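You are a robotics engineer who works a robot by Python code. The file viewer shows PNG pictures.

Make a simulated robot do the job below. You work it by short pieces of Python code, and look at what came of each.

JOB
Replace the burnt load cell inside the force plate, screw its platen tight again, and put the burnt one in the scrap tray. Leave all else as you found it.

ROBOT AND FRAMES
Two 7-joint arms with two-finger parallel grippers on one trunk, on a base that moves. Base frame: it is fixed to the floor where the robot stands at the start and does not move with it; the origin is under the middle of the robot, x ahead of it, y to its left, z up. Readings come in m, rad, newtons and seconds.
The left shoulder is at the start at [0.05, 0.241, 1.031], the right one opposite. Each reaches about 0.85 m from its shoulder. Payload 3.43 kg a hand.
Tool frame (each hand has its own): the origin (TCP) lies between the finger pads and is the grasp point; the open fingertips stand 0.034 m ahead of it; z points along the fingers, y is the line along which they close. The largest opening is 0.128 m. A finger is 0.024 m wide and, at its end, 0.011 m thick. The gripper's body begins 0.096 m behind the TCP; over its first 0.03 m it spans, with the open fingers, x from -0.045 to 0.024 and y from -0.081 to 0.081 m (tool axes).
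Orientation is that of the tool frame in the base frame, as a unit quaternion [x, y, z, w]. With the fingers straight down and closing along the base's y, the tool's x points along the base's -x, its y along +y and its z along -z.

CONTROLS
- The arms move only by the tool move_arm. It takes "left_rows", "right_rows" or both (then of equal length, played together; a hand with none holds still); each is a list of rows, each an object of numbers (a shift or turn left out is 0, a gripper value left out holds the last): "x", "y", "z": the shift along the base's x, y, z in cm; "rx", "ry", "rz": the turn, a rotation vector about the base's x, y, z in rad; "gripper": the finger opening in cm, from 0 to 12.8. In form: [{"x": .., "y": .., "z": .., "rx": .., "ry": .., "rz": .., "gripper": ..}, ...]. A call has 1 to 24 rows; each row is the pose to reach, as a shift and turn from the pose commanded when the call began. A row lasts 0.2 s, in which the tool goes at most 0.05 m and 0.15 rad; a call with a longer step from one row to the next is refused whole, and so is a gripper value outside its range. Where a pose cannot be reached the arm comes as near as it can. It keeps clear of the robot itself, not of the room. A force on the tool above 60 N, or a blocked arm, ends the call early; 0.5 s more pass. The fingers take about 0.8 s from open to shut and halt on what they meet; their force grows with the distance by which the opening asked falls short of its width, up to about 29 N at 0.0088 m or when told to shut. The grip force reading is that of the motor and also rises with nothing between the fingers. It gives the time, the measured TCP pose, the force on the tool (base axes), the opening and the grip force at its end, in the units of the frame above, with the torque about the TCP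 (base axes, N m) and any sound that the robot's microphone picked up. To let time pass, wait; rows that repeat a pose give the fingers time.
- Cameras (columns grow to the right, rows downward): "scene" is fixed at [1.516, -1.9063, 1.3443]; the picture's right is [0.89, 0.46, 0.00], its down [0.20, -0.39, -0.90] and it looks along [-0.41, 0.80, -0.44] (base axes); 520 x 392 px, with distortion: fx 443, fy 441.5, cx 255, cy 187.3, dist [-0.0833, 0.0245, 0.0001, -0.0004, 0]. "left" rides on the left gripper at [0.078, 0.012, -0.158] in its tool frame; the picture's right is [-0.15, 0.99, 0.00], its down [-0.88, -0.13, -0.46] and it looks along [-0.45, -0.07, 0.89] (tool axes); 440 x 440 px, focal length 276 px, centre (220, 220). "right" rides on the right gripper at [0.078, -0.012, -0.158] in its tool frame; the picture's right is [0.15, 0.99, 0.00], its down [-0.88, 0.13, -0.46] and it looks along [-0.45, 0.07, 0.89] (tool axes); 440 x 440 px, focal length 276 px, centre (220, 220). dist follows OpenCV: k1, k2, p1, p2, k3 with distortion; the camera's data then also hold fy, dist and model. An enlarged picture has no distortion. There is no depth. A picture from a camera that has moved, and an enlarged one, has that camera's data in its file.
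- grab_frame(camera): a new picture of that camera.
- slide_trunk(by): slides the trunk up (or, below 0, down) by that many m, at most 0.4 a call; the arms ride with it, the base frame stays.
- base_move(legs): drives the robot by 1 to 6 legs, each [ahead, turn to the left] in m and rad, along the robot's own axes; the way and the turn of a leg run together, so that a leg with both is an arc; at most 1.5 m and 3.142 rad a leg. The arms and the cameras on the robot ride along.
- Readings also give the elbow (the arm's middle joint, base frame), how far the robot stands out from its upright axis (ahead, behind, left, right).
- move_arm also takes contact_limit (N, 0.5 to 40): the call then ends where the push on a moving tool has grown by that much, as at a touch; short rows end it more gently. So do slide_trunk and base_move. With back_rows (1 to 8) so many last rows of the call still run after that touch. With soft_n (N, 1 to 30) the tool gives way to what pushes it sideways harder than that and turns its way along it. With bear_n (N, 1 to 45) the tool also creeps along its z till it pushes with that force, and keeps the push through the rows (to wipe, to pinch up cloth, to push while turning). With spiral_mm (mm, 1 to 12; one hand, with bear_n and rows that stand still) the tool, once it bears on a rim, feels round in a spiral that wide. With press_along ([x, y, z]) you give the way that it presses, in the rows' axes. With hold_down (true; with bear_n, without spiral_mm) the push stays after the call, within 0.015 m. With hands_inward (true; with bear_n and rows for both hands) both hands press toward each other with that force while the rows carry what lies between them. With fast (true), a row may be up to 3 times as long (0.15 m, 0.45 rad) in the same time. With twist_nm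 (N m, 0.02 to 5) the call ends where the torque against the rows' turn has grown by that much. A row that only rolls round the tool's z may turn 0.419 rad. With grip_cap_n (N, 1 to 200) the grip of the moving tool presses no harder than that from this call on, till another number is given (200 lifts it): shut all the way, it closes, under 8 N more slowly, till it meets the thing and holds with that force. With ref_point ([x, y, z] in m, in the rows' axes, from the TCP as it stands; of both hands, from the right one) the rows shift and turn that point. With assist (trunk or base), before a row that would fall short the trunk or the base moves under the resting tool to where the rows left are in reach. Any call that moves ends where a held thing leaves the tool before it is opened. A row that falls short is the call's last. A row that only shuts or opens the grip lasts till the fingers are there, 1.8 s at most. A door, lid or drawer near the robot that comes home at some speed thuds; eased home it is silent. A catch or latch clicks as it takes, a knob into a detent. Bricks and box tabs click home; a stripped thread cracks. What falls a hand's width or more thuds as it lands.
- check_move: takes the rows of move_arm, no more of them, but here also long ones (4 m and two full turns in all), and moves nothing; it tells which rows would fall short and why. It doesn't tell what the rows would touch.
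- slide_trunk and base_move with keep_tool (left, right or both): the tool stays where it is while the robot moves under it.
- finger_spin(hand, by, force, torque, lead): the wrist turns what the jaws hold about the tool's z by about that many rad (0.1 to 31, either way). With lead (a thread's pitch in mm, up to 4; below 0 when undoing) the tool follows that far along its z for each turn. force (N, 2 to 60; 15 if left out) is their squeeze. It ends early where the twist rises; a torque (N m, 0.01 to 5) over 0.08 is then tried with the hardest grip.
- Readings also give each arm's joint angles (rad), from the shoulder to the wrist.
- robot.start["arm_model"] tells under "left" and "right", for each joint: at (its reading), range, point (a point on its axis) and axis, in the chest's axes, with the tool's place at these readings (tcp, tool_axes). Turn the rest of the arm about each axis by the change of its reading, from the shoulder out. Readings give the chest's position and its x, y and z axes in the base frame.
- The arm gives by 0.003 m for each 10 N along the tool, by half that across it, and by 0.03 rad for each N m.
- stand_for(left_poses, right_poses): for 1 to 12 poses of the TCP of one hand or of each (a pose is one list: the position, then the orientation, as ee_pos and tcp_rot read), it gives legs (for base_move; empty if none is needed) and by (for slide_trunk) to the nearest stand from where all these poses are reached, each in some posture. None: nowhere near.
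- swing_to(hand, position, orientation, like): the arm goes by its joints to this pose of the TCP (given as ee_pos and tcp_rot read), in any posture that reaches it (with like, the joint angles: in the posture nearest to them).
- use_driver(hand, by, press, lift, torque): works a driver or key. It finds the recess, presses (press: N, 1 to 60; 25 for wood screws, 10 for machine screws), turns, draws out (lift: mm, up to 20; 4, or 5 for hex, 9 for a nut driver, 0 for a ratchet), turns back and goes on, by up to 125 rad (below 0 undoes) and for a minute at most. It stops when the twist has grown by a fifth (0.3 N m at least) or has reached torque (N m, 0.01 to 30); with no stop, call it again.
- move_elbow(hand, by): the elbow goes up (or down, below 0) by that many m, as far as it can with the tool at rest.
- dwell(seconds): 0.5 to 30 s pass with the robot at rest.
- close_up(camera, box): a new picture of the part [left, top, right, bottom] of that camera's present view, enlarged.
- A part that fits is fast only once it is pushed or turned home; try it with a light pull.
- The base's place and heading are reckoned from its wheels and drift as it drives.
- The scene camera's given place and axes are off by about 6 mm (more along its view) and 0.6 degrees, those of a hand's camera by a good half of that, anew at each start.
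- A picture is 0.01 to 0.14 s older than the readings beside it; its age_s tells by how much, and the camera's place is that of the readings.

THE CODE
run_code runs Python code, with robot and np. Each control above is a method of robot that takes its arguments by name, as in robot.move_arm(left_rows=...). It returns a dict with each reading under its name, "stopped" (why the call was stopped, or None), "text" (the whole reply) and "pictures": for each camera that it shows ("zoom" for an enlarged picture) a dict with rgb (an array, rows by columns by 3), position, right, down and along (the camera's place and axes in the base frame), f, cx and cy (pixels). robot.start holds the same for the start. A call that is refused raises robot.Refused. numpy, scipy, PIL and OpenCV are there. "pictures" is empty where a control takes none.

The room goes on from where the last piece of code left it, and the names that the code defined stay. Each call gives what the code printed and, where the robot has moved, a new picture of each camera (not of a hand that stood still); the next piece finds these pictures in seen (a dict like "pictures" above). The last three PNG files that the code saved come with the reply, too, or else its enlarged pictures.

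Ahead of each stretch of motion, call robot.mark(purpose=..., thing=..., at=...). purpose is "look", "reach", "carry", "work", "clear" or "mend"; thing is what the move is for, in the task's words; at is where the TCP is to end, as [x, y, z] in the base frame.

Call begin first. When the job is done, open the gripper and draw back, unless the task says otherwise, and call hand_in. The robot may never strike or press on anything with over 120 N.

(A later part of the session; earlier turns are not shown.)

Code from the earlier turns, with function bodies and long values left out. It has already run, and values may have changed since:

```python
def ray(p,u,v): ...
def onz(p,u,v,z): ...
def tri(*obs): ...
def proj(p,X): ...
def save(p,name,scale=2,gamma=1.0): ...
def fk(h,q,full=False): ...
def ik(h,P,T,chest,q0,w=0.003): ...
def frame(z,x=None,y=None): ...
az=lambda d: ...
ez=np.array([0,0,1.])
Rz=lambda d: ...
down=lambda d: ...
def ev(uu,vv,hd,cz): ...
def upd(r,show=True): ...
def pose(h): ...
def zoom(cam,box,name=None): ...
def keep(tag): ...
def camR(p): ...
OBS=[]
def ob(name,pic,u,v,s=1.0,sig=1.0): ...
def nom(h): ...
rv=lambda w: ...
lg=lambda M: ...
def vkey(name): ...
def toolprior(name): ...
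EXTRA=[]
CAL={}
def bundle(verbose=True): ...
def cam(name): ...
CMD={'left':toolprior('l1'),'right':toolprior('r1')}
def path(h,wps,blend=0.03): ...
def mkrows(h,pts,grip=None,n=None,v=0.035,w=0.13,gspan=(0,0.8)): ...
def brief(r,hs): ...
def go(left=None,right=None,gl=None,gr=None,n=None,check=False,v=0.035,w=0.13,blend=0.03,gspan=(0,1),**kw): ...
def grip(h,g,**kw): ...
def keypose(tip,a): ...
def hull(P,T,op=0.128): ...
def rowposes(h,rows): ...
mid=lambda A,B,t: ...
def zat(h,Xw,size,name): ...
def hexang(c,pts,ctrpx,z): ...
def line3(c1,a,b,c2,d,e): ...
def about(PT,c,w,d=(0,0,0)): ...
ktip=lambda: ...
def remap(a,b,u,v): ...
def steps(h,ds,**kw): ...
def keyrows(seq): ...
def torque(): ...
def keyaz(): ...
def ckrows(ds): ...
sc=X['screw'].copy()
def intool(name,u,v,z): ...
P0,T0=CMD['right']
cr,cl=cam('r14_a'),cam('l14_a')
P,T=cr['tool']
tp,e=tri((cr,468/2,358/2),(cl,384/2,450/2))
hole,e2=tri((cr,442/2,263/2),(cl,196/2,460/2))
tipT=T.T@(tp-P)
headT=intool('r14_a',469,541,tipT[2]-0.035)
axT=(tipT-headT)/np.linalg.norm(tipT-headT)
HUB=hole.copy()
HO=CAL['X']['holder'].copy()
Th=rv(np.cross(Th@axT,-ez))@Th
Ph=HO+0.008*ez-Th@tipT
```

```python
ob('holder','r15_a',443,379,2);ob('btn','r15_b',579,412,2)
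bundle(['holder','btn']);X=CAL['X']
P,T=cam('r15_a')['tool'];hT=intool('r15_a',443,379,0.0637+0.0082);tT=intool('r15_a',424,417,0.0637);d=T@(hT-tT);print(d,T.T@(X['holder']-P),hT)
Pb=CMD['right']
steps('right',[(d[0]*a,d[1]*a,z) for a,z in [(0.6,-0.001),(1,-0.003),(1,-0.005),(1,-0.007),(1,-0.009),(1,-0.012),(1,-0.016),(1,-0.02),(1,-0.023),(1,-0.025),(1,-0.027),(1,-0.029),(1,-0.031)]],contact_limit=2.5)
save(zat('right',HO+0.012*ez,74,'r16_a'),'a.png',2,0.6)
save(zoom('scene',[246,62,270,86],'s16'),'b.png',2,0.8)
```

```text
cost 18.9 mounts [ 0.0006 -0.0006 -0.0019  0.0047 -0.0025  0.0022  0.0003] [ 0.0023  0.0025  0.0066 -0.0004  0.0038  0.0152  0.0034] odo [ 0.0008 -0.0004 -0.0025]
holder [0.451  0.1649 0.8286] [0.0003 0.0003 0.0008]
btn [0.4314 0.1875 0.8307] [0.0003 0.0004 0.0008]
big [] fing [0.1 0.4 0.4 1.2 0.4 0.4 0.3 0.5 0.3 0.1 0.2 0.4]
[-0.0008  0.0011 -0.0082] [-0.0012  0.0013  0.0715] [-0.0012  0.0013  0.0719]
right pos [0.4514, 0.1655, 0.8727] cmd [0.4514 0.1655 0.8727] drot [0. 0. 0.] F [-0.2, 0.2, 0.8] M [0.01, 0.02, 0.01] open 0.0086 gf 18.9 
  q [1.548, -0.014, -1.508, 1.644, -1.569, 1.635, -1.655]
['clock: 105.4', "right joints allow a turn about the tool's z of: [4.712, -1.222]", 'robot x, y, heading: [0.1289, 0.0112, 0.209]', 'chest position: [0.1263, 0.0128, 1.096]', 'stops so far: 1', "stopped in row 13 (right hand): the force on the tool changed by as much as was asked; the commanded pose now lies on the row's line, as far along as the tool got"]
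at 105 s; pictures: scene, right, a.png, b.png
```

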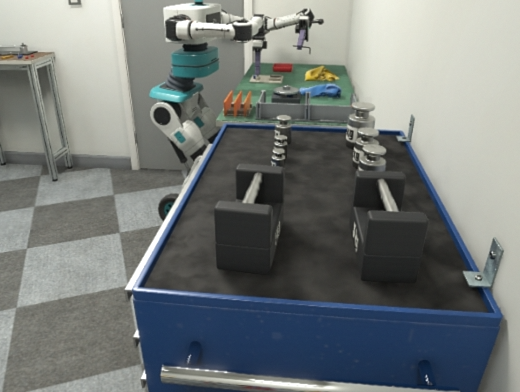

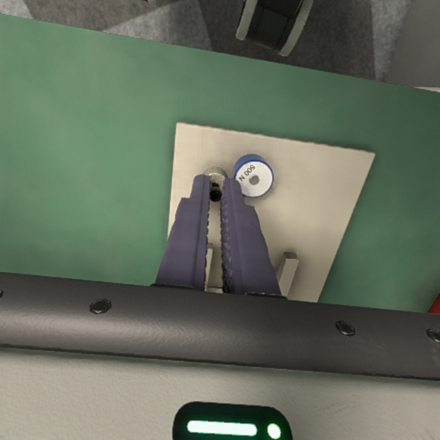

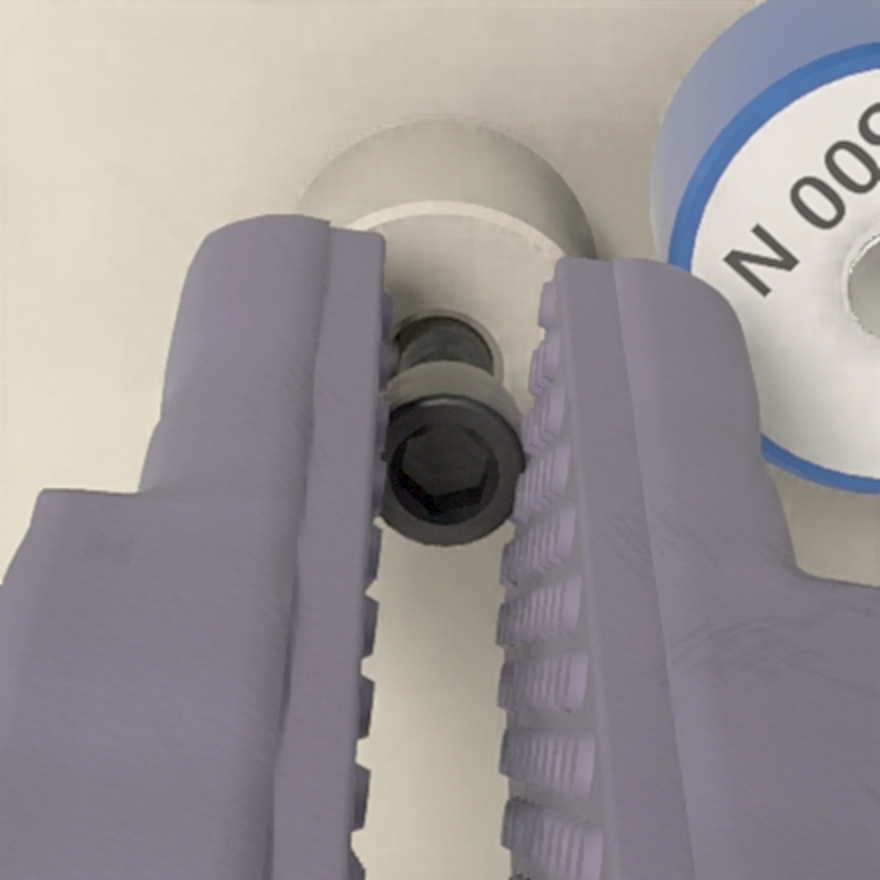

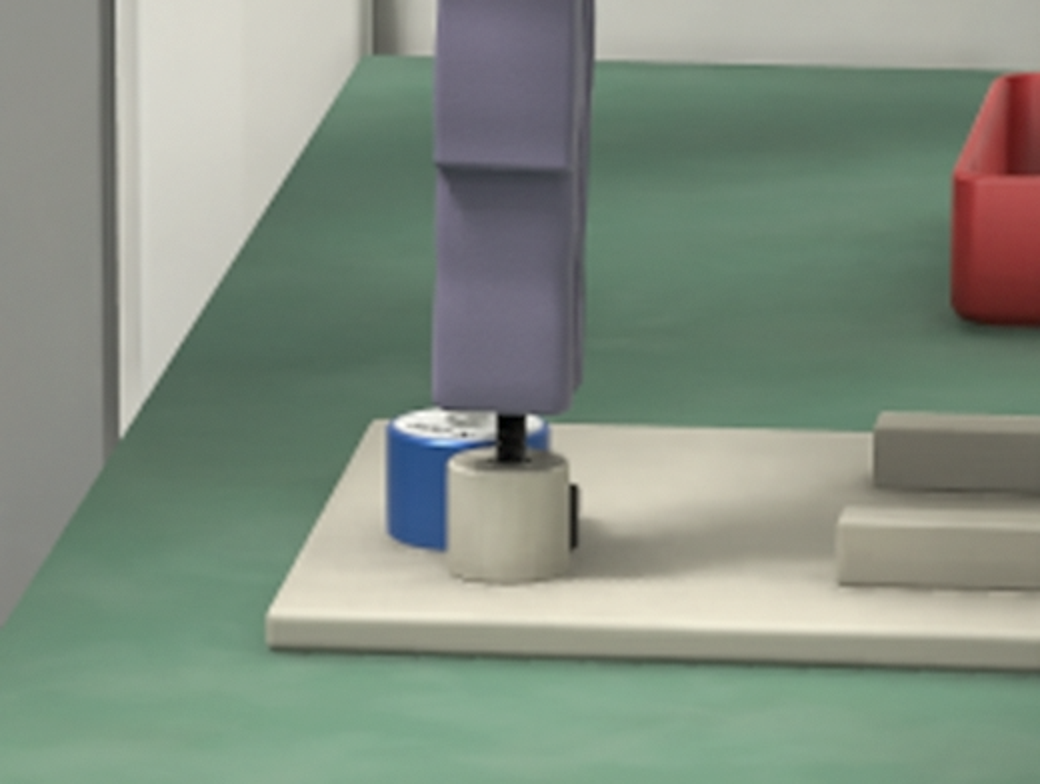

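```python
CMD['right']=(np.r_[(Pb[0]+d)[:2],0.8735],Pb[1]);SCREWSET=CMD['right']
robot.mark(purpose='clear',thing='platen screw in its stand',at=(CMD['right'][0]+0.04*ez).tolist())
grip('right',2.0)
TP=down(10);PP=np.r_[HUB[:2],0.886]
robot.mark(purpose='reach',thing='platen',at=PP.tolist())
P0,T0=CMD['right']
go(right=[(P0+0.055*ez,T0),(PP+0.055*ez,TP),(PP,TP)],gr=5.0,gspan=(0.2,1),blend=0.03)
save(zat('right',HUB-0.015*ez,170,'r17_a'),'a.png',2,0.8)
save(zat('left',HUB-0.01*ez,70,'l17_a'),'c.png',2,0.7)
```

```text
right pos [0.4514, 0.1656, 0.8727] cmd [0.4503 0.1657 0.8735] drot [ 0.0007  0.0032 -0.0012] F [0.1, -0.5, 0.2] M [-0.02, -0.02, -0.01] open 0.0196 gf 0.0 
  q [1.548, -0.014, -1.508, 1.642, -1.569, 1.635, -1.655]
['clock: 105.9', "right joints allow a turn about the tool's z of: [4.712, -1.222]", 'robot x, y, heading: [0.1289, 0.0112, 0.209]', 'chest position: [0.1263, 0.0128, 1.0961]', 'stops so far: 1']
right pos [0.7329, -0.1037, 0.8876] cmd [ 0.7328 -0.1012  0.886 ] drot [ 0.      0.     -0.0023] F [-0.1, -0.6, 0.3] M [-0.04, 0.02, -0.02] open 0.0499 gf 0.1 
  q [1.548, 0.59, -1.438, 1.222, -1.627, 1.679, -2.48]
['clock: 109.8', "right joints allow a turn about the tool's z of: [5.411, -0.524]", 'robot x, y, heading: [0.1289, 0.0112, 0.209]', 'chest position: [0.1263, 0.0128, 1.0961]', 'stops so far: 1']
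at 110 s; pictures: scene, right, a.png, c.png
```

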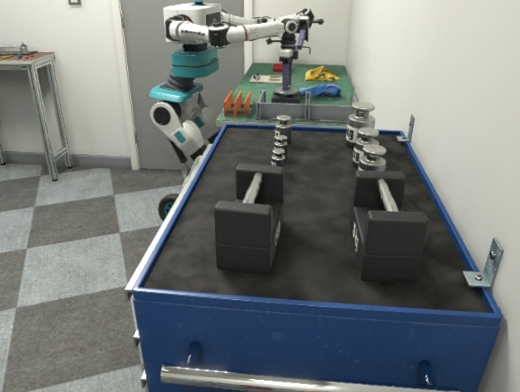

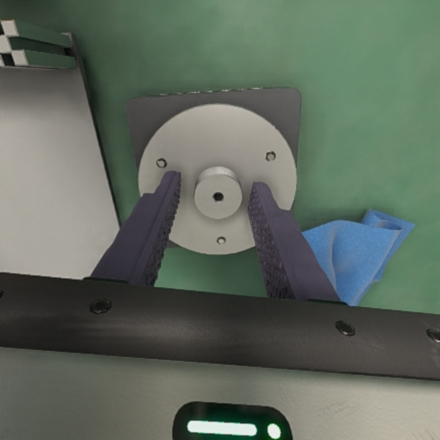

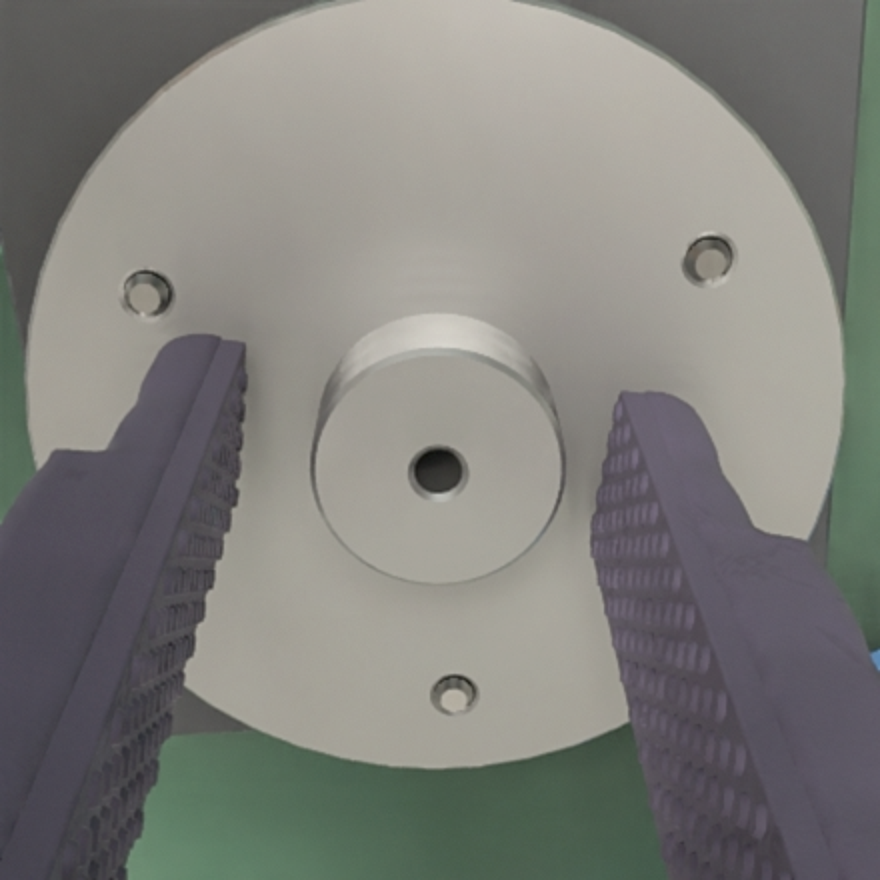

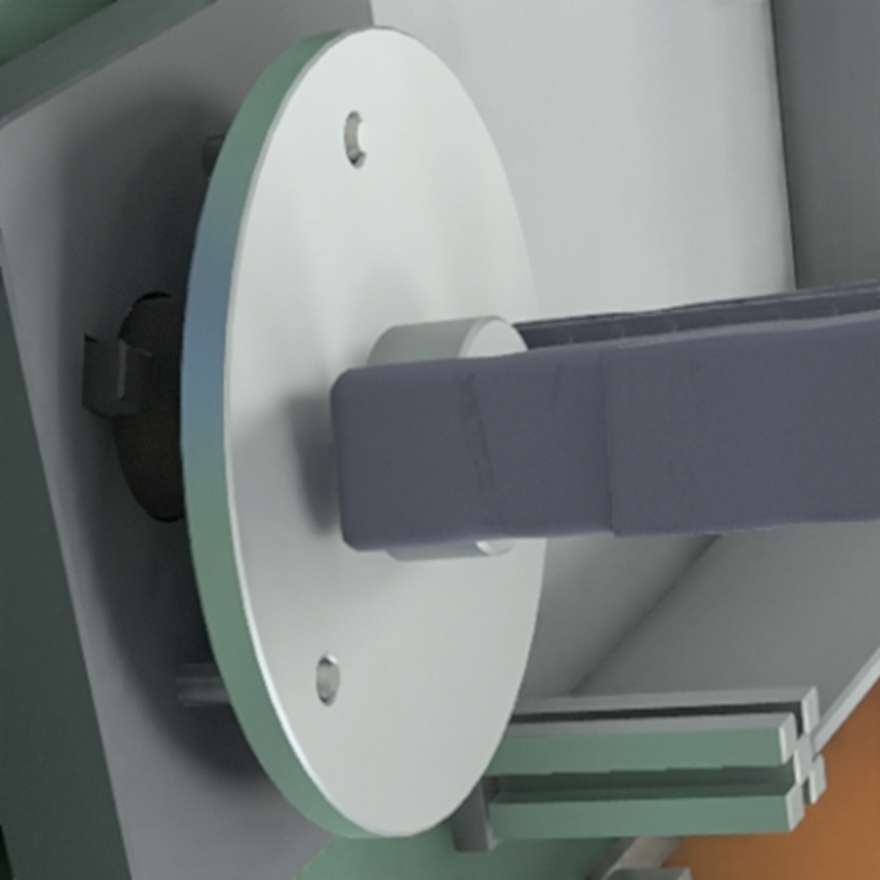

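```python
c=cam('r17_a');P,T=c['tool'];h=onz(c,438/2,473/2,HUB[2]);dT=T.T@(h-P);print(P,h,dT)
print([onz(c,a/2,b/2,0.8491) for a,b in [(147,294),(709,260),(454,695)]])
dd=T@np.r_[dT[:2],0]
r=upd(robot.move_arm(right_rows=[dict(x=dd[0]*100,y=dd[1]*100,z=-0.1,gripper=4.2),dict(x=dd[0]*100,y=dd[1]*100,z=-0.1,gripper=0)],grip_cap_n=200),False)
CMD['right']=(CMD['right'][0]+dd-0.001*ez,TP);brief(r,['right']);PLATEN_HOME=CMD['right']
save(zat('right',HUB-0.015*ez,170,'r18_a'),'a.png',2,0.8)
PSET=np.r_[0.576,0.012,0.845]
robot.mark(purpose='carry',thing='platen to the bench',at=PSET.tolist())
steps('right',[(0,0,z) for z in (0.001,0.003,0.006,0.010,0.015,0.022,0.028)])
save(zat('left',HUB-0.005*ez,70,'l19_a'),'c.png',2,0.7)
```

```text
[ 0.733  -0.1035  0.888 ] [ 0.7318 -0.1018  0.8652] [0.0008 0.0018 0.0228]
[array([ 0.7249, -0.1454,  0.8491]), array([ 0.6976, -0.0741,  0.8491]), array([ 0.7731, -0.0861,  0.8491])]
right pos [0.731, -0.1016, 0.885] cmd [ 0.7317 -0.0995  0.885 ] drot [ 0.      0.     -0.0023] F [-0.1, 0.2, 0.6] M [0.02, -0.01, 0.0] open 0.0333 gf 29.0 
  q [1.546, 0.592, -1.438, 1.232, -1.628, 1.677, -2.471]
['clock: 110.9', "right joints allow a turn about the tool's z of: [5.411, -0.524]", 'robot x, y, heading: [0.1289, 0.0112, 0.209]', 'chest position: [0.1263, 0.0128, 1.0961]', 'stops so far: 1']
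right pos [0.732, -0.0998, 0.9138] cmd [ 0.7317 -0.0995  0.913 ] drot [ 0.      0.     -0.0023] F [0.8, -0.5, -2.6] M [0.03, -0.01, 0.0] open 0.0333 gf 29.0 
  q [1.592, 0.581, -1.422, 1.218, -1.609, 1.726, -2.473]
['clock: 112.7', "right joints allow a turn about the tool's z of: [5.411, -0.524]", 'robot x, y, heading: [0.1289, 0.0112, 0.209]', 'chest position: [0.1265, 0.0127, 1.096]', 'stops so far: 1']
at 113 s; pictures: scene, right, a.png, c.png
```

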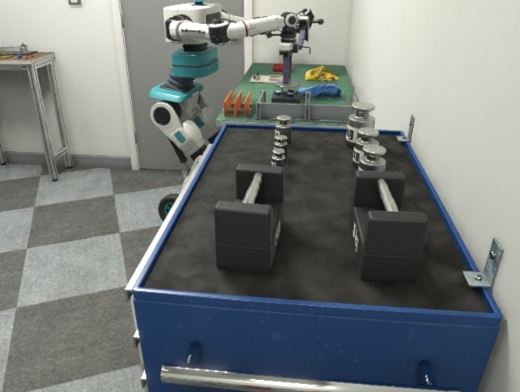

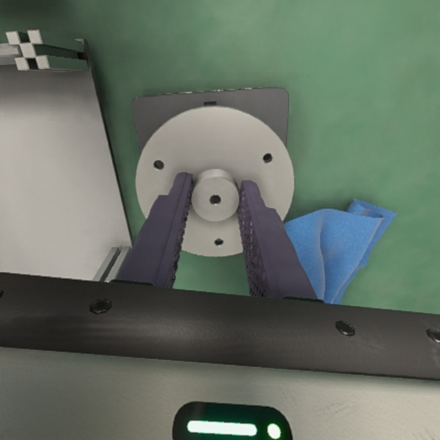

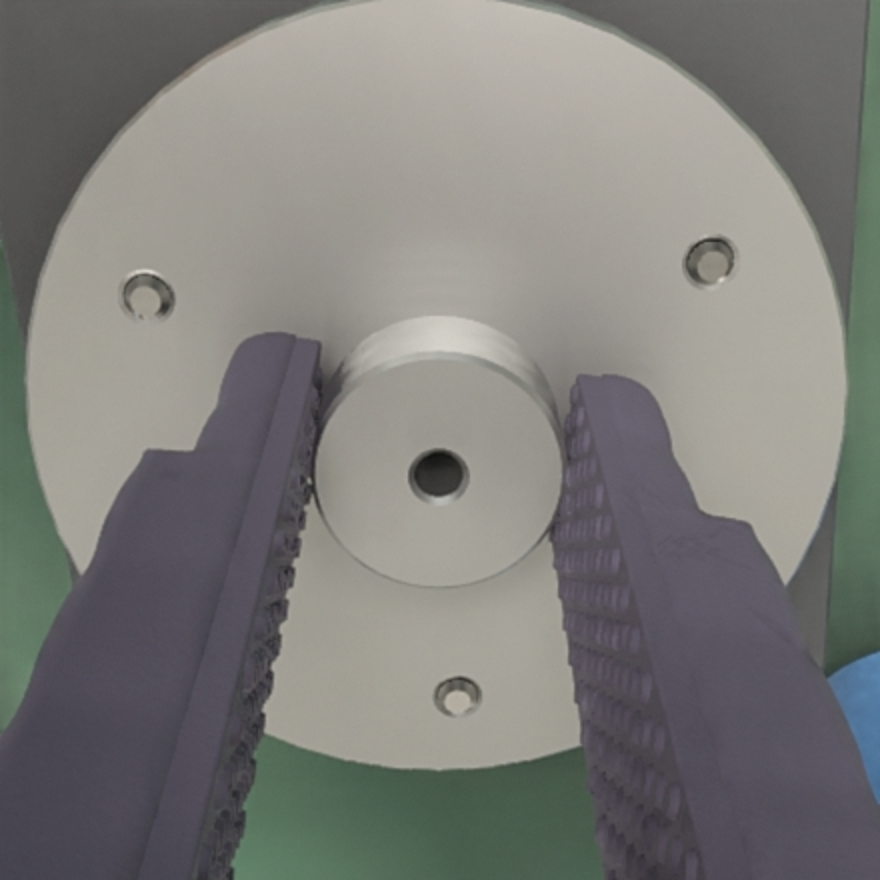

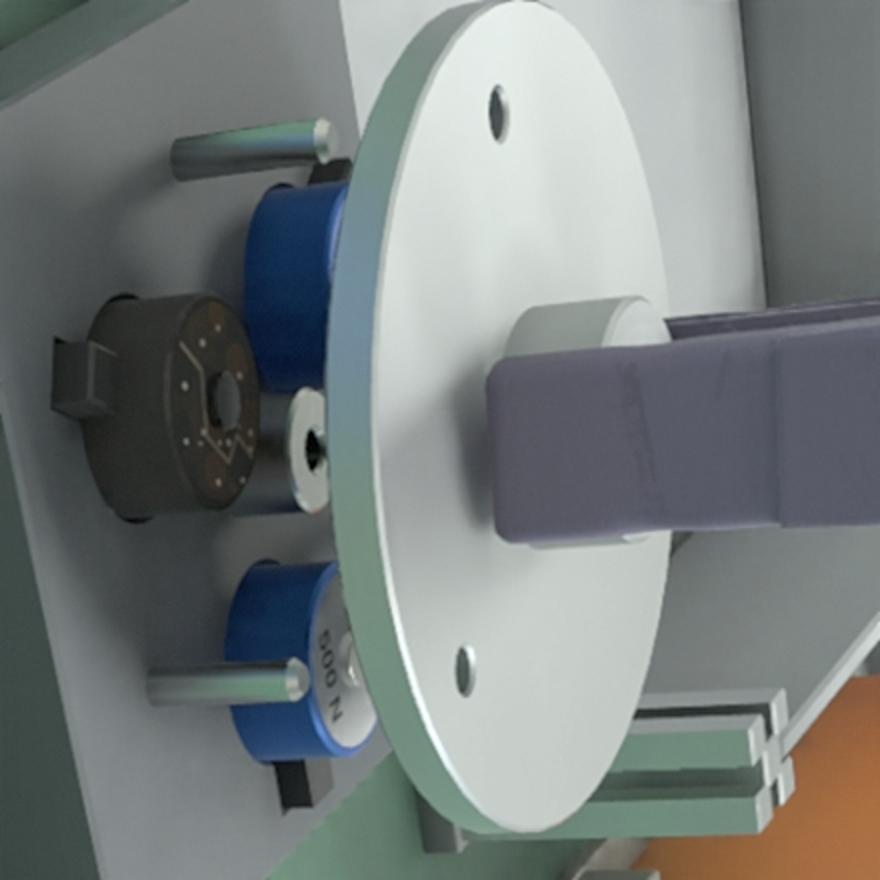

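```python
zat('right',HUB+0.013*ez,170,'r19_a')
go(right=[([0.58,0.009,0.913],TP),([0.576,0.012,0.853],TP)],blend=0.04)
Pb=CMD['right']
steps('right',[(0,0,z) for z in (-0.003,-0.005,-0.007,-0.009,-0.011,-0.013,-0.015)],contact_limit=3)
save(zat('right',np.r_[0.576,0.012,0.81],170,'r20_a'),'a.png',2,0.8)
save(zat('left',HUB-0.025*ez,70,'l20_a'),'c.png',2,0.7)
```

```text
right pos [0.5774, 0.0106, 0.849] cmd [0.576 0.012 0.853] drot [-0.0002  0.002  -0.0043] F [0.1, -0.7, -2.8] M [-0.03, -0.01, 0.03] open 0.0333 gf 28.9 
  q [1.468, 0.504, -1.478, 1.768, -1.649, 1.628, -1.85]
['clock: 115.0', "right joints allow a turn about the tool's z of: [4.887, -1.047]", 'robot x, y, heading: [0.1289, 0.0112, 0.209]', 'chest position: [0.1259, 0.0139, 1.0981]', 'stops so far: 1']
right pos [0.5775, 0.0115, 0.8442] cmd [0.5775 0.0115 0.8442] drot [0. 0. 0.] F [-0.8, -1.0, -3.0] M [-0.01, 0.0, -0.02] open 0.0333 gf 29.1 
  q [1.459, 0.503, -1.485, 1.763, -1.66, 1.62, -1.855]
['clock: 116.6', "right joints allow a turn about the tool's z of: [4.887, -1.047]", 'robot x, y, heading: [0.1289, 0.0112, 0.209]', 'chest position: [0.1258, 0.0139, 1.0981]', 'stops so far: 1', "stopped in row 5 (right hand): the force on the tool changed by as much as was asked; the commanded pose now lies on the row's line, as far along as the tool got"]
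at 117 s; pictures: scene, right, a.png, c.png
```

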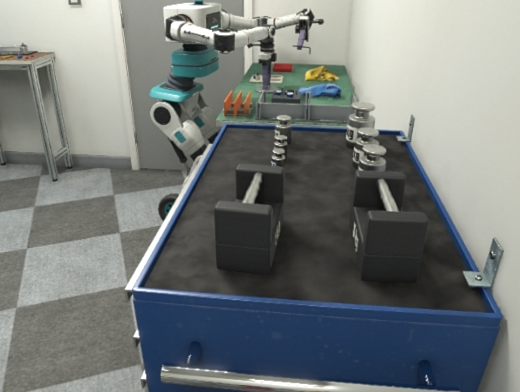

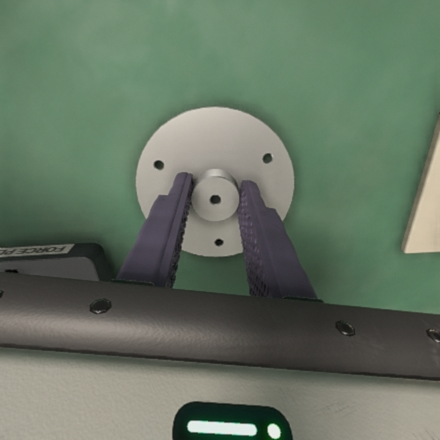

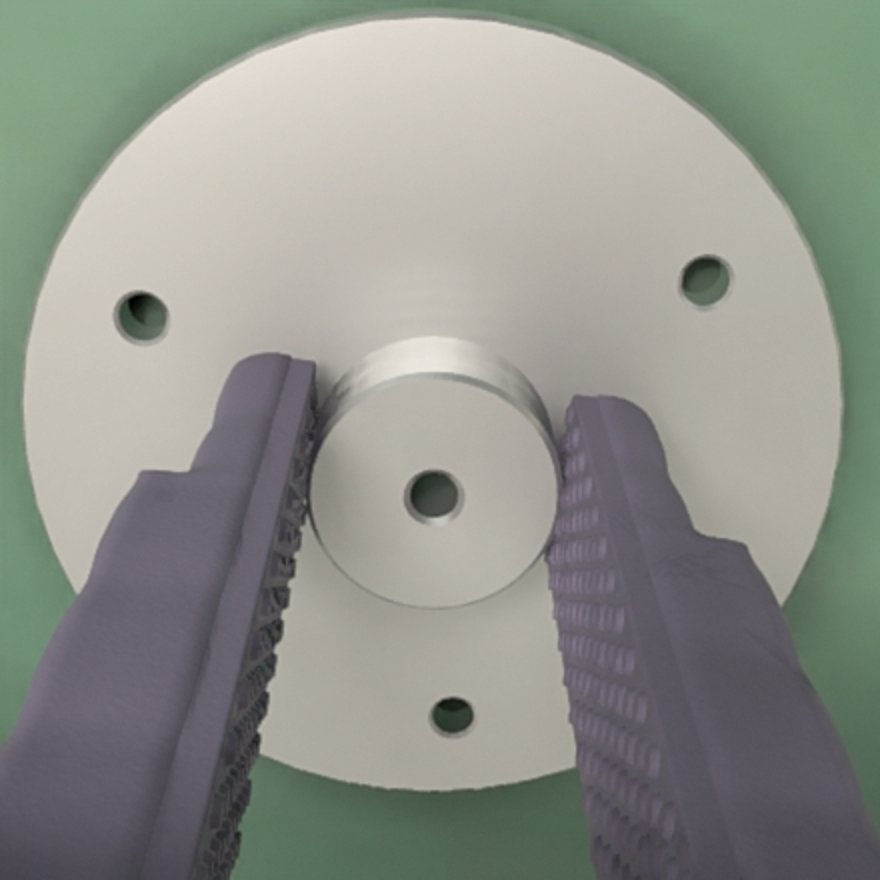

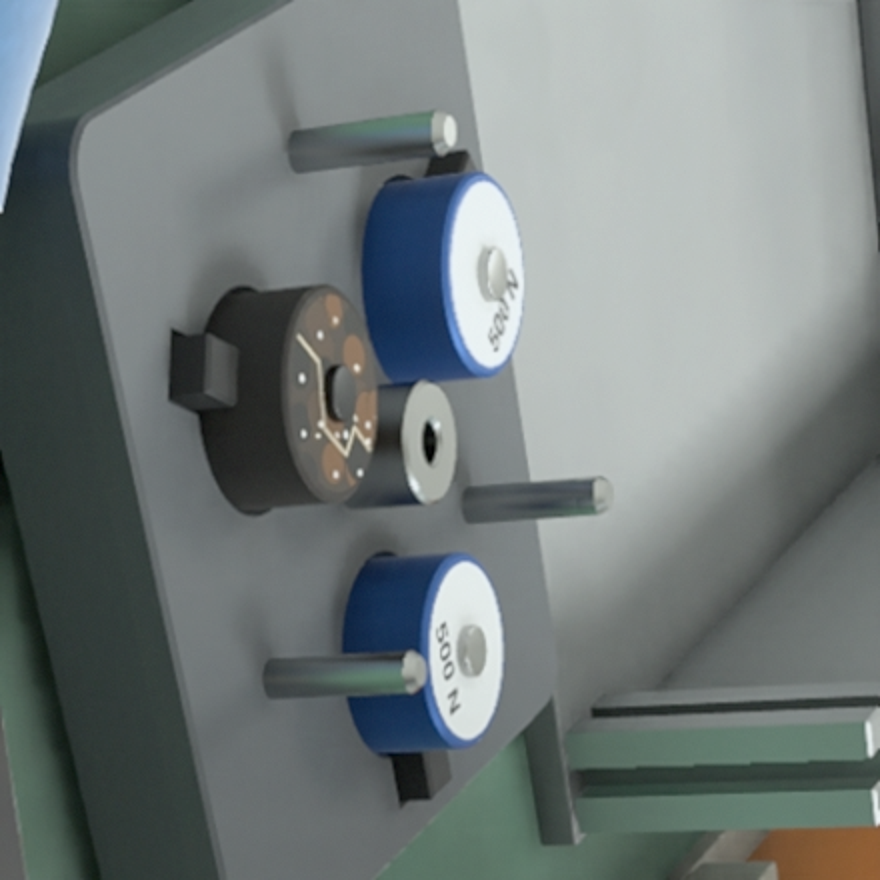

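```python
c=cam('l20_a');ctr=np.r_[CAL['X']['screw'][:2],0.8425]
for z in (0.842,0.843,0.844):
    b=[onz(c,a/2,b/2,z) for a,b in [(345,394),(496,272),(475,651)]];print(z,b[0],np.mean(b,0),[round(np.linalg.norm(x-np.mean(b,0)),4) for x in b])
CMD['right']=(np.r_[Pb[0][:2],0.8465],TP)
robot.mark(purpose='clear',thing='platen on the bench',at=[0.576,0.012,0.90])
r=upd(robot.move_arm(right_rows=[dict(z=-0.06),dict(z=-0.06,gripper=4.4)]),False);CMD['right']=(CMD['right'][0]-0.0006*ez,TP);brief(r,['right'])
PLATEN_SET=CMD['right'];zat('right',np.r_[0.576,0.012,0.81],170,'r21_a')
BC=ctr+0.034*az(80.8);TC=down(-111)
robot.mark(purpose='reach',thing='burnt load cell',at=[BC[0],BC[1],0.8645])
P0=CMD['right'][0]
go(right=[(P0+0.06*ez,down(7)),(np.r_[BC[:2]+[-0.015,0.008],0.91],down(-106)),(np.r_[BC[:2],0.893],TC)],gr=3.9,gspan=(0.3,1),blend=0.025)
save(zat('right',BC-0.005*ez,170,'r22_a'),'a.png',2,0.7)
save(zat('left',BC,70,'l22_a'),'c.png',2,0.7)
```

```text
0.842 [ 0.7373 -0.066   0.842 ] [ 0.7323 -0.098   0.842 ] [np.float64(0.0324), np.float64(0.0329), np.float64(0.0328)]
0.843 [ 0.7371 -0.064   0.843 ] [ 0.7321 -0.0959  0.843 ] [np.float64(0.0323), np.float64(0.0328), np.float64(0.0326)]
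0.844 [ 0.7369 -0.062   0.844 ] [ 0.732  -0.0938  0.844 ] [np.float64(0.0321), np.float64(0.0326), np.float64(0.0325)]
right pos [0.5776, 0.0115, 0.8432] cmd [0.576  0.012  0.8459] drot [ 0.      0.     -0.0023] F [0.5, 0.3, -1.1] M [-0.01, -0.04, 0.05] open 0.0436 gf 0.0 
  q [1.457, 0.501, -1.487, 1.761, -1.662, 1.618, -1.854]
['clock: 117.4', "right joints allow a turn about the tool's z of: [4.887, -1.047]", 'robot x, y, heading: [0.1289, 0.0112, 0.209]', 'chest position: [0.1256, 0.0139, 1.0981]', 'stops so far: 1']
right pos [0.7381, -0.0685, 0.8903] cmd [ 0.738  -0.0676  0.893 ] drot [0.0016 0.0011 0.0039] F [0.5, 0.2, 0.6] M [0.02, 0.0, -0.02] open 0.0385 gf 0.1 
  q [1.546, 0.49, -1.421, 1.145, -1.649, 1.688, -0.353]
['clock: 121.9', "right joints allow a turn about the tool's z of: [3.316, -2.618]", 'robot x, y, heading: [0.1289, 0.0112, 0.209]', 'chest position: [0.1256, 0.0139, 1.0981]', 'stops so far: 1']
at 122 s; pictures: scene, right, a.png, c.png
```

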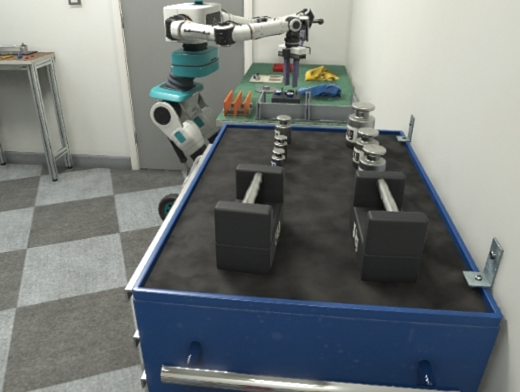

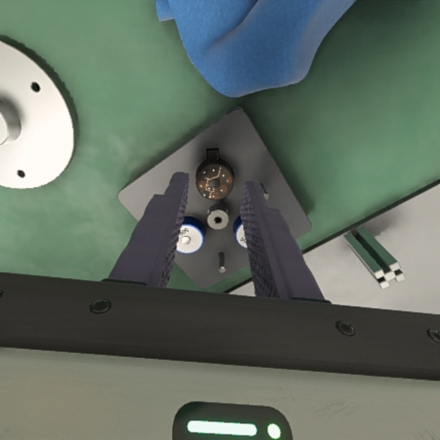

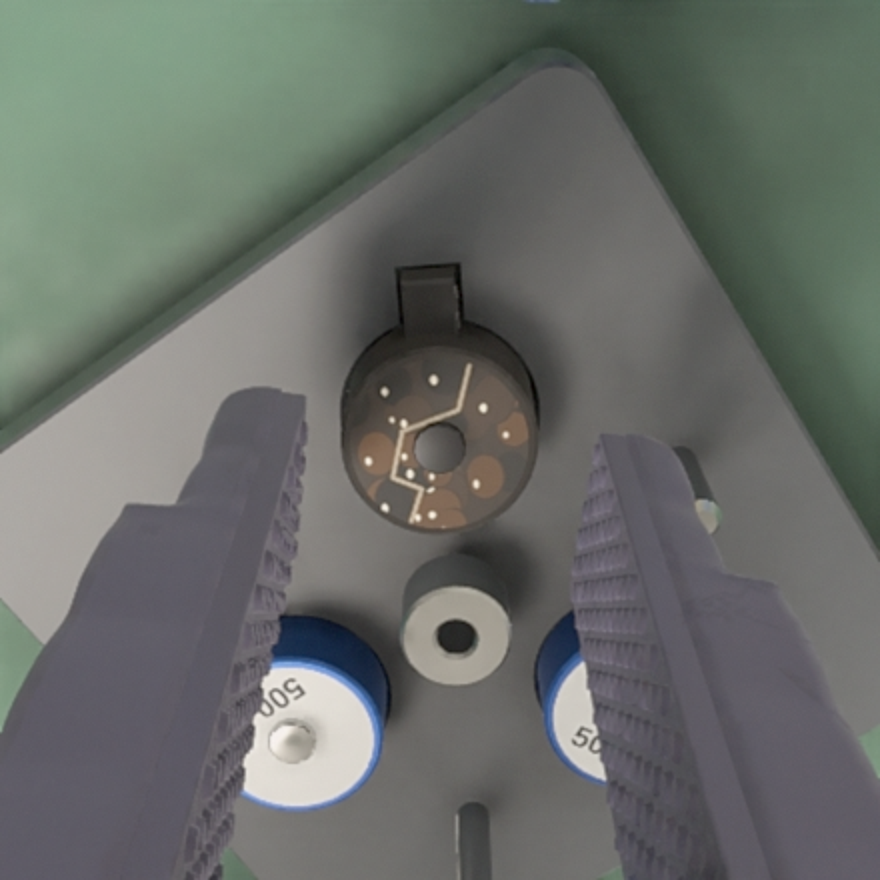

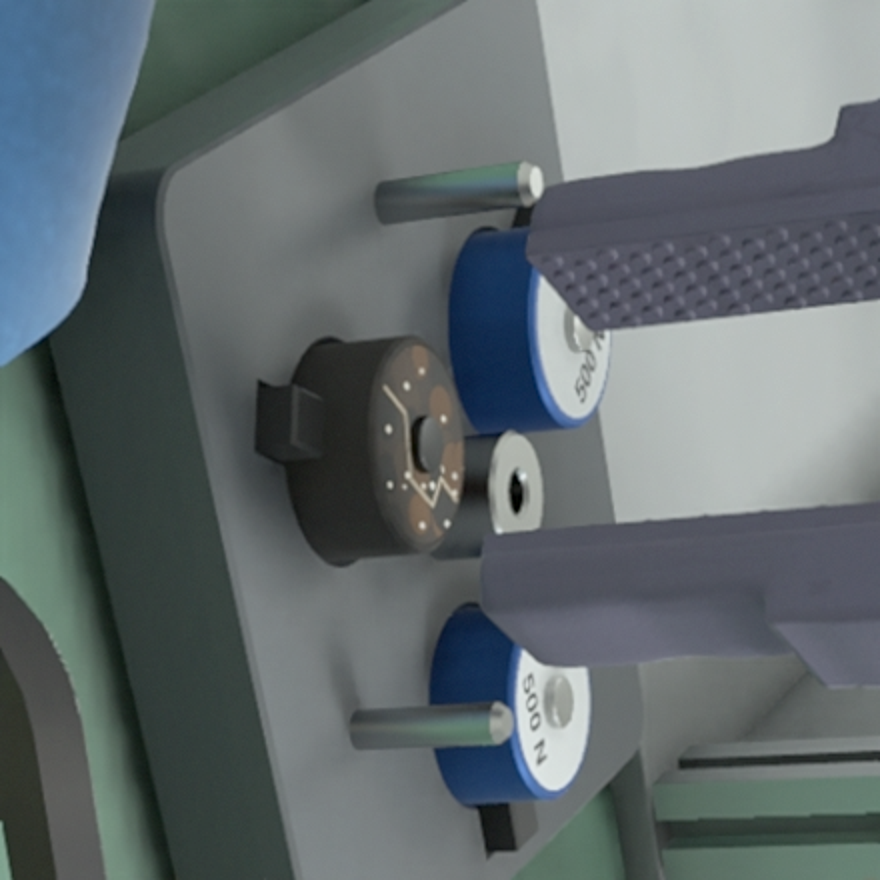

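```python
for n,a,b in [('bbtn',(440,447),(431,444)),('d1',(434,380),(388,429)),('d2',(385,392),(390,485)),('d3',(506,435),(422,371)),('d4',(368,461),(422,525)),('post',(456,636),(518,491)),('slot1',(396,267),(256,452)),('slot2',(461,263),(258,380)),('btnF',(292,742),(562,701)),('topB',(711,519),(537,185))]:
    ob(n,'r22_a',*a,2);ob(n,'l22_a',*b,2)
EXTRA.append(lambda D:(D['post']-D['screw'])[:2]/0.0003)
bundle(['bbtn','d1','d2','d3','d4','post','slot1','slot2','btnF','topB','screw','pinB']);X=CAL['X']
P,T=cam('r22_a')['tool'];print('tool',P,'cell in tool',T.T@(X['bbtn']-P),'pins',T.T@(X['pinB']-P),T.T@(X['pinL']-P))
d=(X['slot1']+X['slot2'])/2-X['bbtn'];print(np.degrees(np.arctan2(d[1],d[0])),np.linalg.norm(d[:2]))
save(zat('right',X['bbtn']+[0,0.004,-0.005],74,'r22_b'),'a.png',2,0.6)
```

```text
cost 26.4 mounts [ 0.0005 -0.0005 -0.0019  0.0047 -0.0023  0.0018  0.0001] [ 0.0022  0.0024  0.0067 -0.0009  0.0043  0.0151  0.0037] odo [ 0.0009 -0.0004 -0.0026]
pinB [ 0.7737 -0.0852  0.8492] [0.0003 0.0004 0.0005]
screw [ 0.7326 -0.1009  0.8709] [0.0003 0.0003 0.0004]
bbtn [ 0.7377 -0.0682  0.8406] [0.0004 0.0006 0.0009]
d1 [ 0.7392 -0.0585  0.8387] [0.0004 0.0006 0.0009]
d2 [ 0.7317 -0.0586  0.8388] [0.0004 0.0006 0.0009]
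d3 [ 0.7478 -0.0692  0.8389] [0.0004 0.0006 0.0009]
d4 [ 0.7266 -0.0685  0.8388] [0.0004 0.0006 0.0009]
post [ 0.7327 -0.1008  0.8388] [0.0003 0.0004 0.0009]
slot1 [ 0.7366 -0.0441  0.825 ] [0.0004 0.0006 0.0009]
slot2 [ 0.7463 -0.0458  0.8247] [0.0004 0.0006 0.0009]
btnF [ 0.7019 -0.1127  0.8405] [0.0004 0.0008 0.001 ]
topB [ 0.7738 -0.0847  0.8503] [0.0006 0.0007 0.001 ]
big [('topB', 'r22_a', array([-2.7,  0.6])), ('topB', 'l22_a', array([-0.2, -2.5]))] fing [0.1 0.5 0.4 1.3 0.2 0.3 0.3 0.5 0.3 0.1 0.3 0.5]
tool [ 0.738  -0.0692  0.8913] cell in tool [ 0.0008 -0.0007  0.0507] pins [-0.0024  0.039   0.0422] [-0.0179 -0.0355  0.0421]
80.93018678476146 0.02352528691497766
at 122 s; pictures: a.png
```

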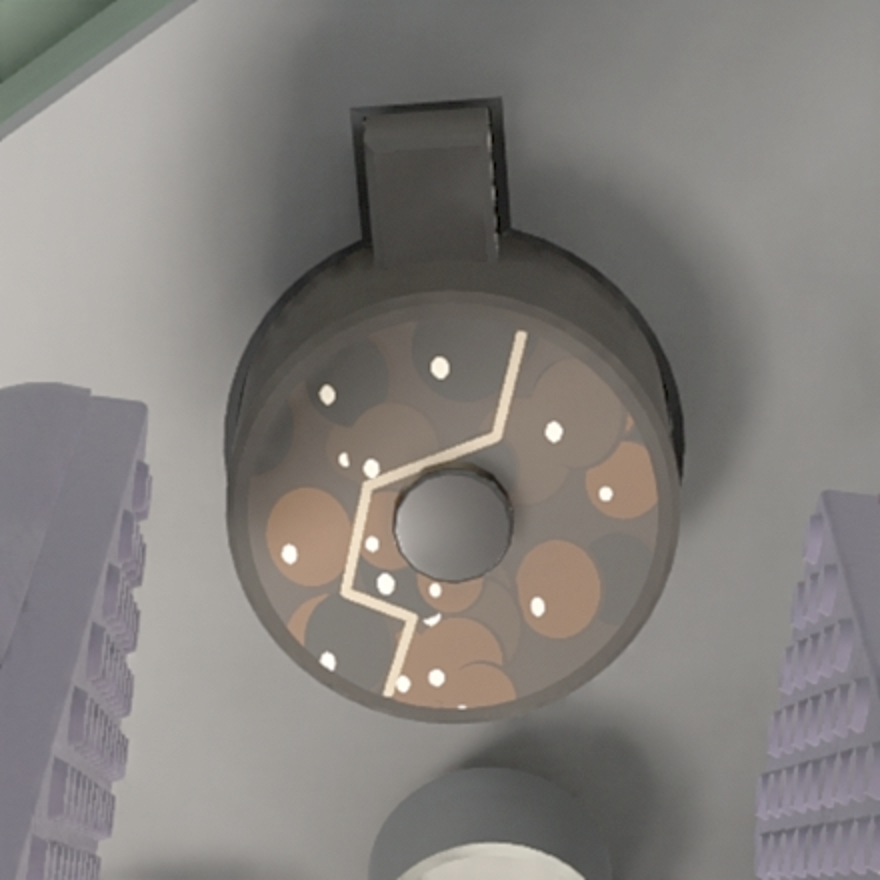

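```python
OBS[:]=[o for o in OBS if o[0]!='topB']
dd=X['bbtn']-P;dd[2]=-0.0285
P0=CMD['right'][0]
r=go(right=[(P0+dd,TC)],n=6,contact_limit=4)
if not r['stopped']:
    grip('right',0);CELL_HOME=CMD['right']
save(zat('right',X['bbtn']+[0,0.004,-0.005],90,'r23_a'),'a.png',2,0.6)
save(zat('left',BC,70,'l23_a'),'c.png',2,0.7)
```

```text
right pos [0.7392, -0.0668, 0.8632] cmd [ 0.7376 -0.0665  0.8645] drot [-0.0016 -0.0011  0.0039] F [0.7, 0.4, -0.5] M [0.0, -0.01, -0.04] open 0.0385 gf 0.0 
  q [1.501, 0.485, -1.435, 1.141, -1.67, 1.637, -0.354]
['clock: 123.7', "right joints allow a turn about the tool's z of: [3.316, -2.618]", 'robot x, y, heading: [0.1289, 0.0112, 0.209]', 'chest position: [0.1257, 0.0139, 1.0981]', 'stops so far: 1']
right pos [0.7389, -0.0667, 0.863] cmd [ 0.7376 -0.0665  0.8645] drot [-0.0011  0.0016  0.0039] F [-0.6, 0.3, -0.8] M [-0.01, 0.02, -0.03] open 0.029 gf 29.5 
  q [1.501, 0.485, -1.435, 1.141, -1.67, 1.637, -0.354]
['clock: 124.2', "right joints allow a turn about the tool's z of: [3.316, -2.618]", 'robot x, y, heading: [0.1289, 0.0112, 0.209]', 'chest position: [0.1256, 0.0139, 1.0981]', 'stops so far: 1']
at 124 s; pictures: scene, right, a.png, c.png
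```

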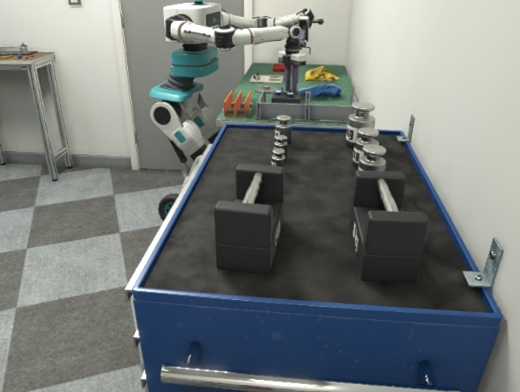

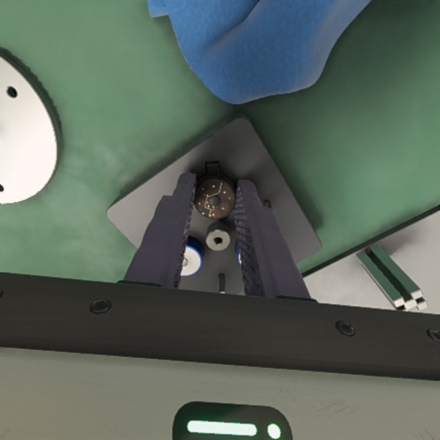

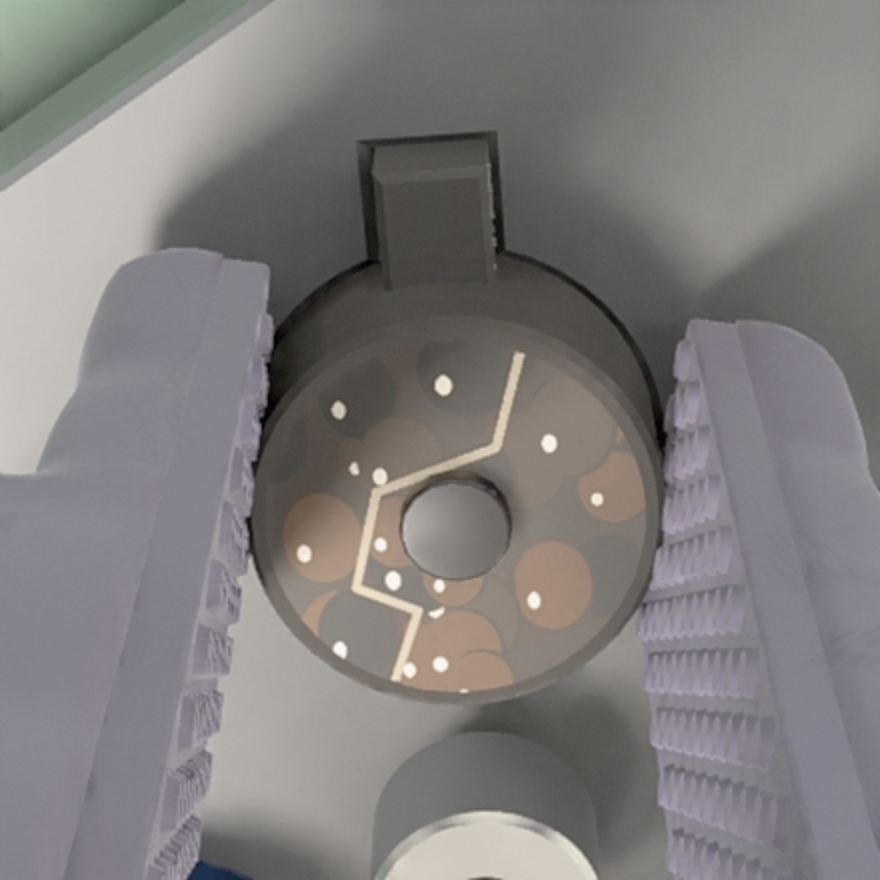

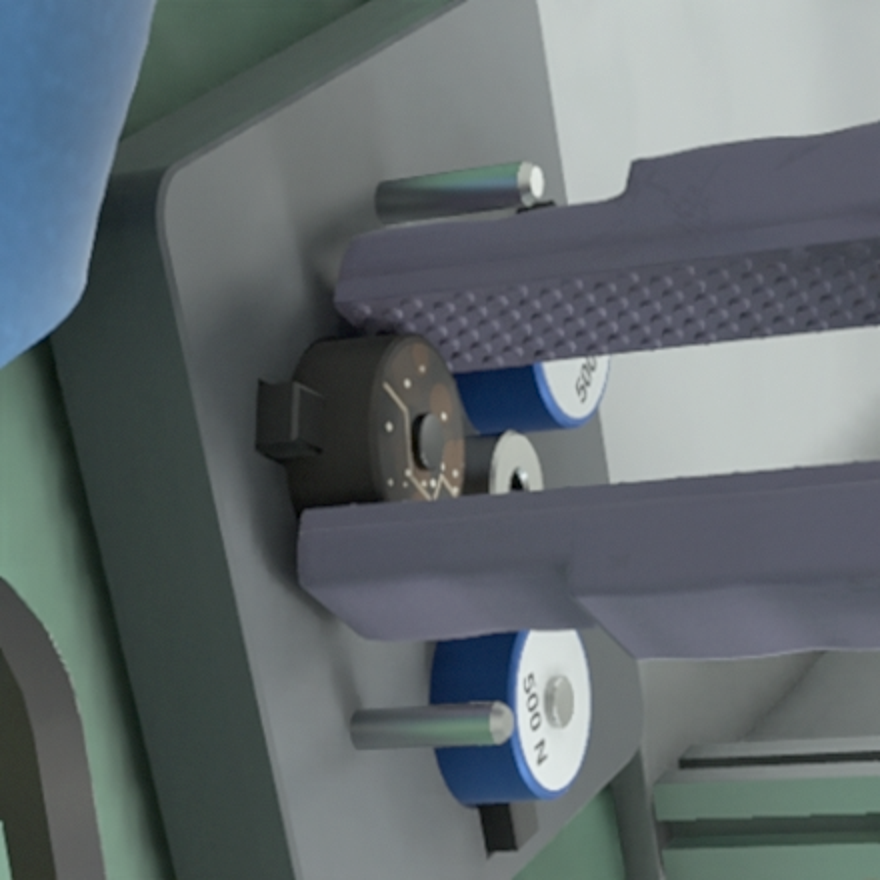

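```python
BS=np.array([0.50,0.088,0.8485]);TB=down(-146)
robot.mark(purpose='carry',thing='burnt load cell out of the force plate',at=BS.tolist())
P0=CMD['right'][0]
wr=[(P0+0.062*ez,TC),(np.r_[BS[:2]+[0.004,-0.003],0.915],TB),(BS+0.010*ez,TB)]
pts=path('right',wr,0.025)
rr=mkrows('right',pts,n=19)
rr=[{**rr[0],'z':0.1}]+rr
print([(round(r['x'],2),round(r['z'],2)) for r in rr[:7]])
A=hull(*CMD['left'],0.005);A=np.vstack([A,ktip(),ktip()+0.033*ez])
print([round(float(np.linalg.norm(A[:,None]-hull(*b,0.03)[None],axis=2).min()),3) for b in rowposes('right',rr)])
c=robot.check_move(right_rows=rr)['text'];print(c)
if 'every row' in c:
    r=upd(robot.move_arm(right_rows=rr),False);CMD['right']=pts[-1];brief(r,['right'])
    if not r['stopped']:
        Pb=CMD['right']
        steps('right',[(0,0,z) for z in (-0.003,-0.005,-0.007,-0.0085,-0.01,-0.0115,-0.013,-0.0145)],contact_limit=3)
save(zat('left',BC,70,'l24_a'),'c.png',2,0.7)
save(zoom('scene',[250,66,290,96],'s24'),'b.png',2,0.8)
```

```text
[(0.0, 0.1), (0.0, 0.4), (0.0, 1.58), (0.0, 3.56), (-0.67, 5.69), (-2.59, 6.07), (-4.58, 5.97)]
[0.206, 0.206, 0.207, 0.21, 0.211, 0.197, 0.181, 0.167, 0.154, 0.141, 0.129, 0.118, 0.11, 0.105, 0.103, 0.102, 0.095, 0.089, 0.088, 0.088]
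every row is in reach
right pos [0.5013, 0.0871, 0.855] cmd [0.5    0.088  0.8585] drot [0.0032 0.0031 0.0052] F [0.2, -0.3, -1.0] M [-0.02, 0.0, 0.0] open 0.029 gf 28.9 
  q [1.477, 0.269, -1.489, 1.808, -1.644, 1.644, 1.141]
['clock: 128.5', "right joints allow a turn about the tool's z of: [1.92, -4.014]", 'robot x, y, heading: [0.1289, 0.0112, 0.209]', 'chest position: [0.1257, 0.0139, 1.0977]', 'stops so far: 1']
right pos [0.5022, 0.087, 0.8434] cmd [0.5022 0.087  0.8434] drot [0. 0. 0.] F [0.2, -0.8, 0.4] M [0.02, -0.01, 0.01] open 0.029 gf 28.9 
  q [1.459, 0.262, -1.508, 1.803, -1.667, 1.63, 1.147]
['clock: 130.9', "right joints allow a turn about the tool's z of: [1.92, -4.014]", 'robot x, y, heading: [0.1289, 0.0112, 0.209]', 'chest position: [0.1256, 0.0139, 1.0977]', 'stops so far: 1', "stopped in row 8 (right hand): the force on the tool changed by as much as was asked; the commanded pose now lies on the row's line, as far along as the tool got"]
at 131 s; pictures: scene, right, c.png, b.png
```

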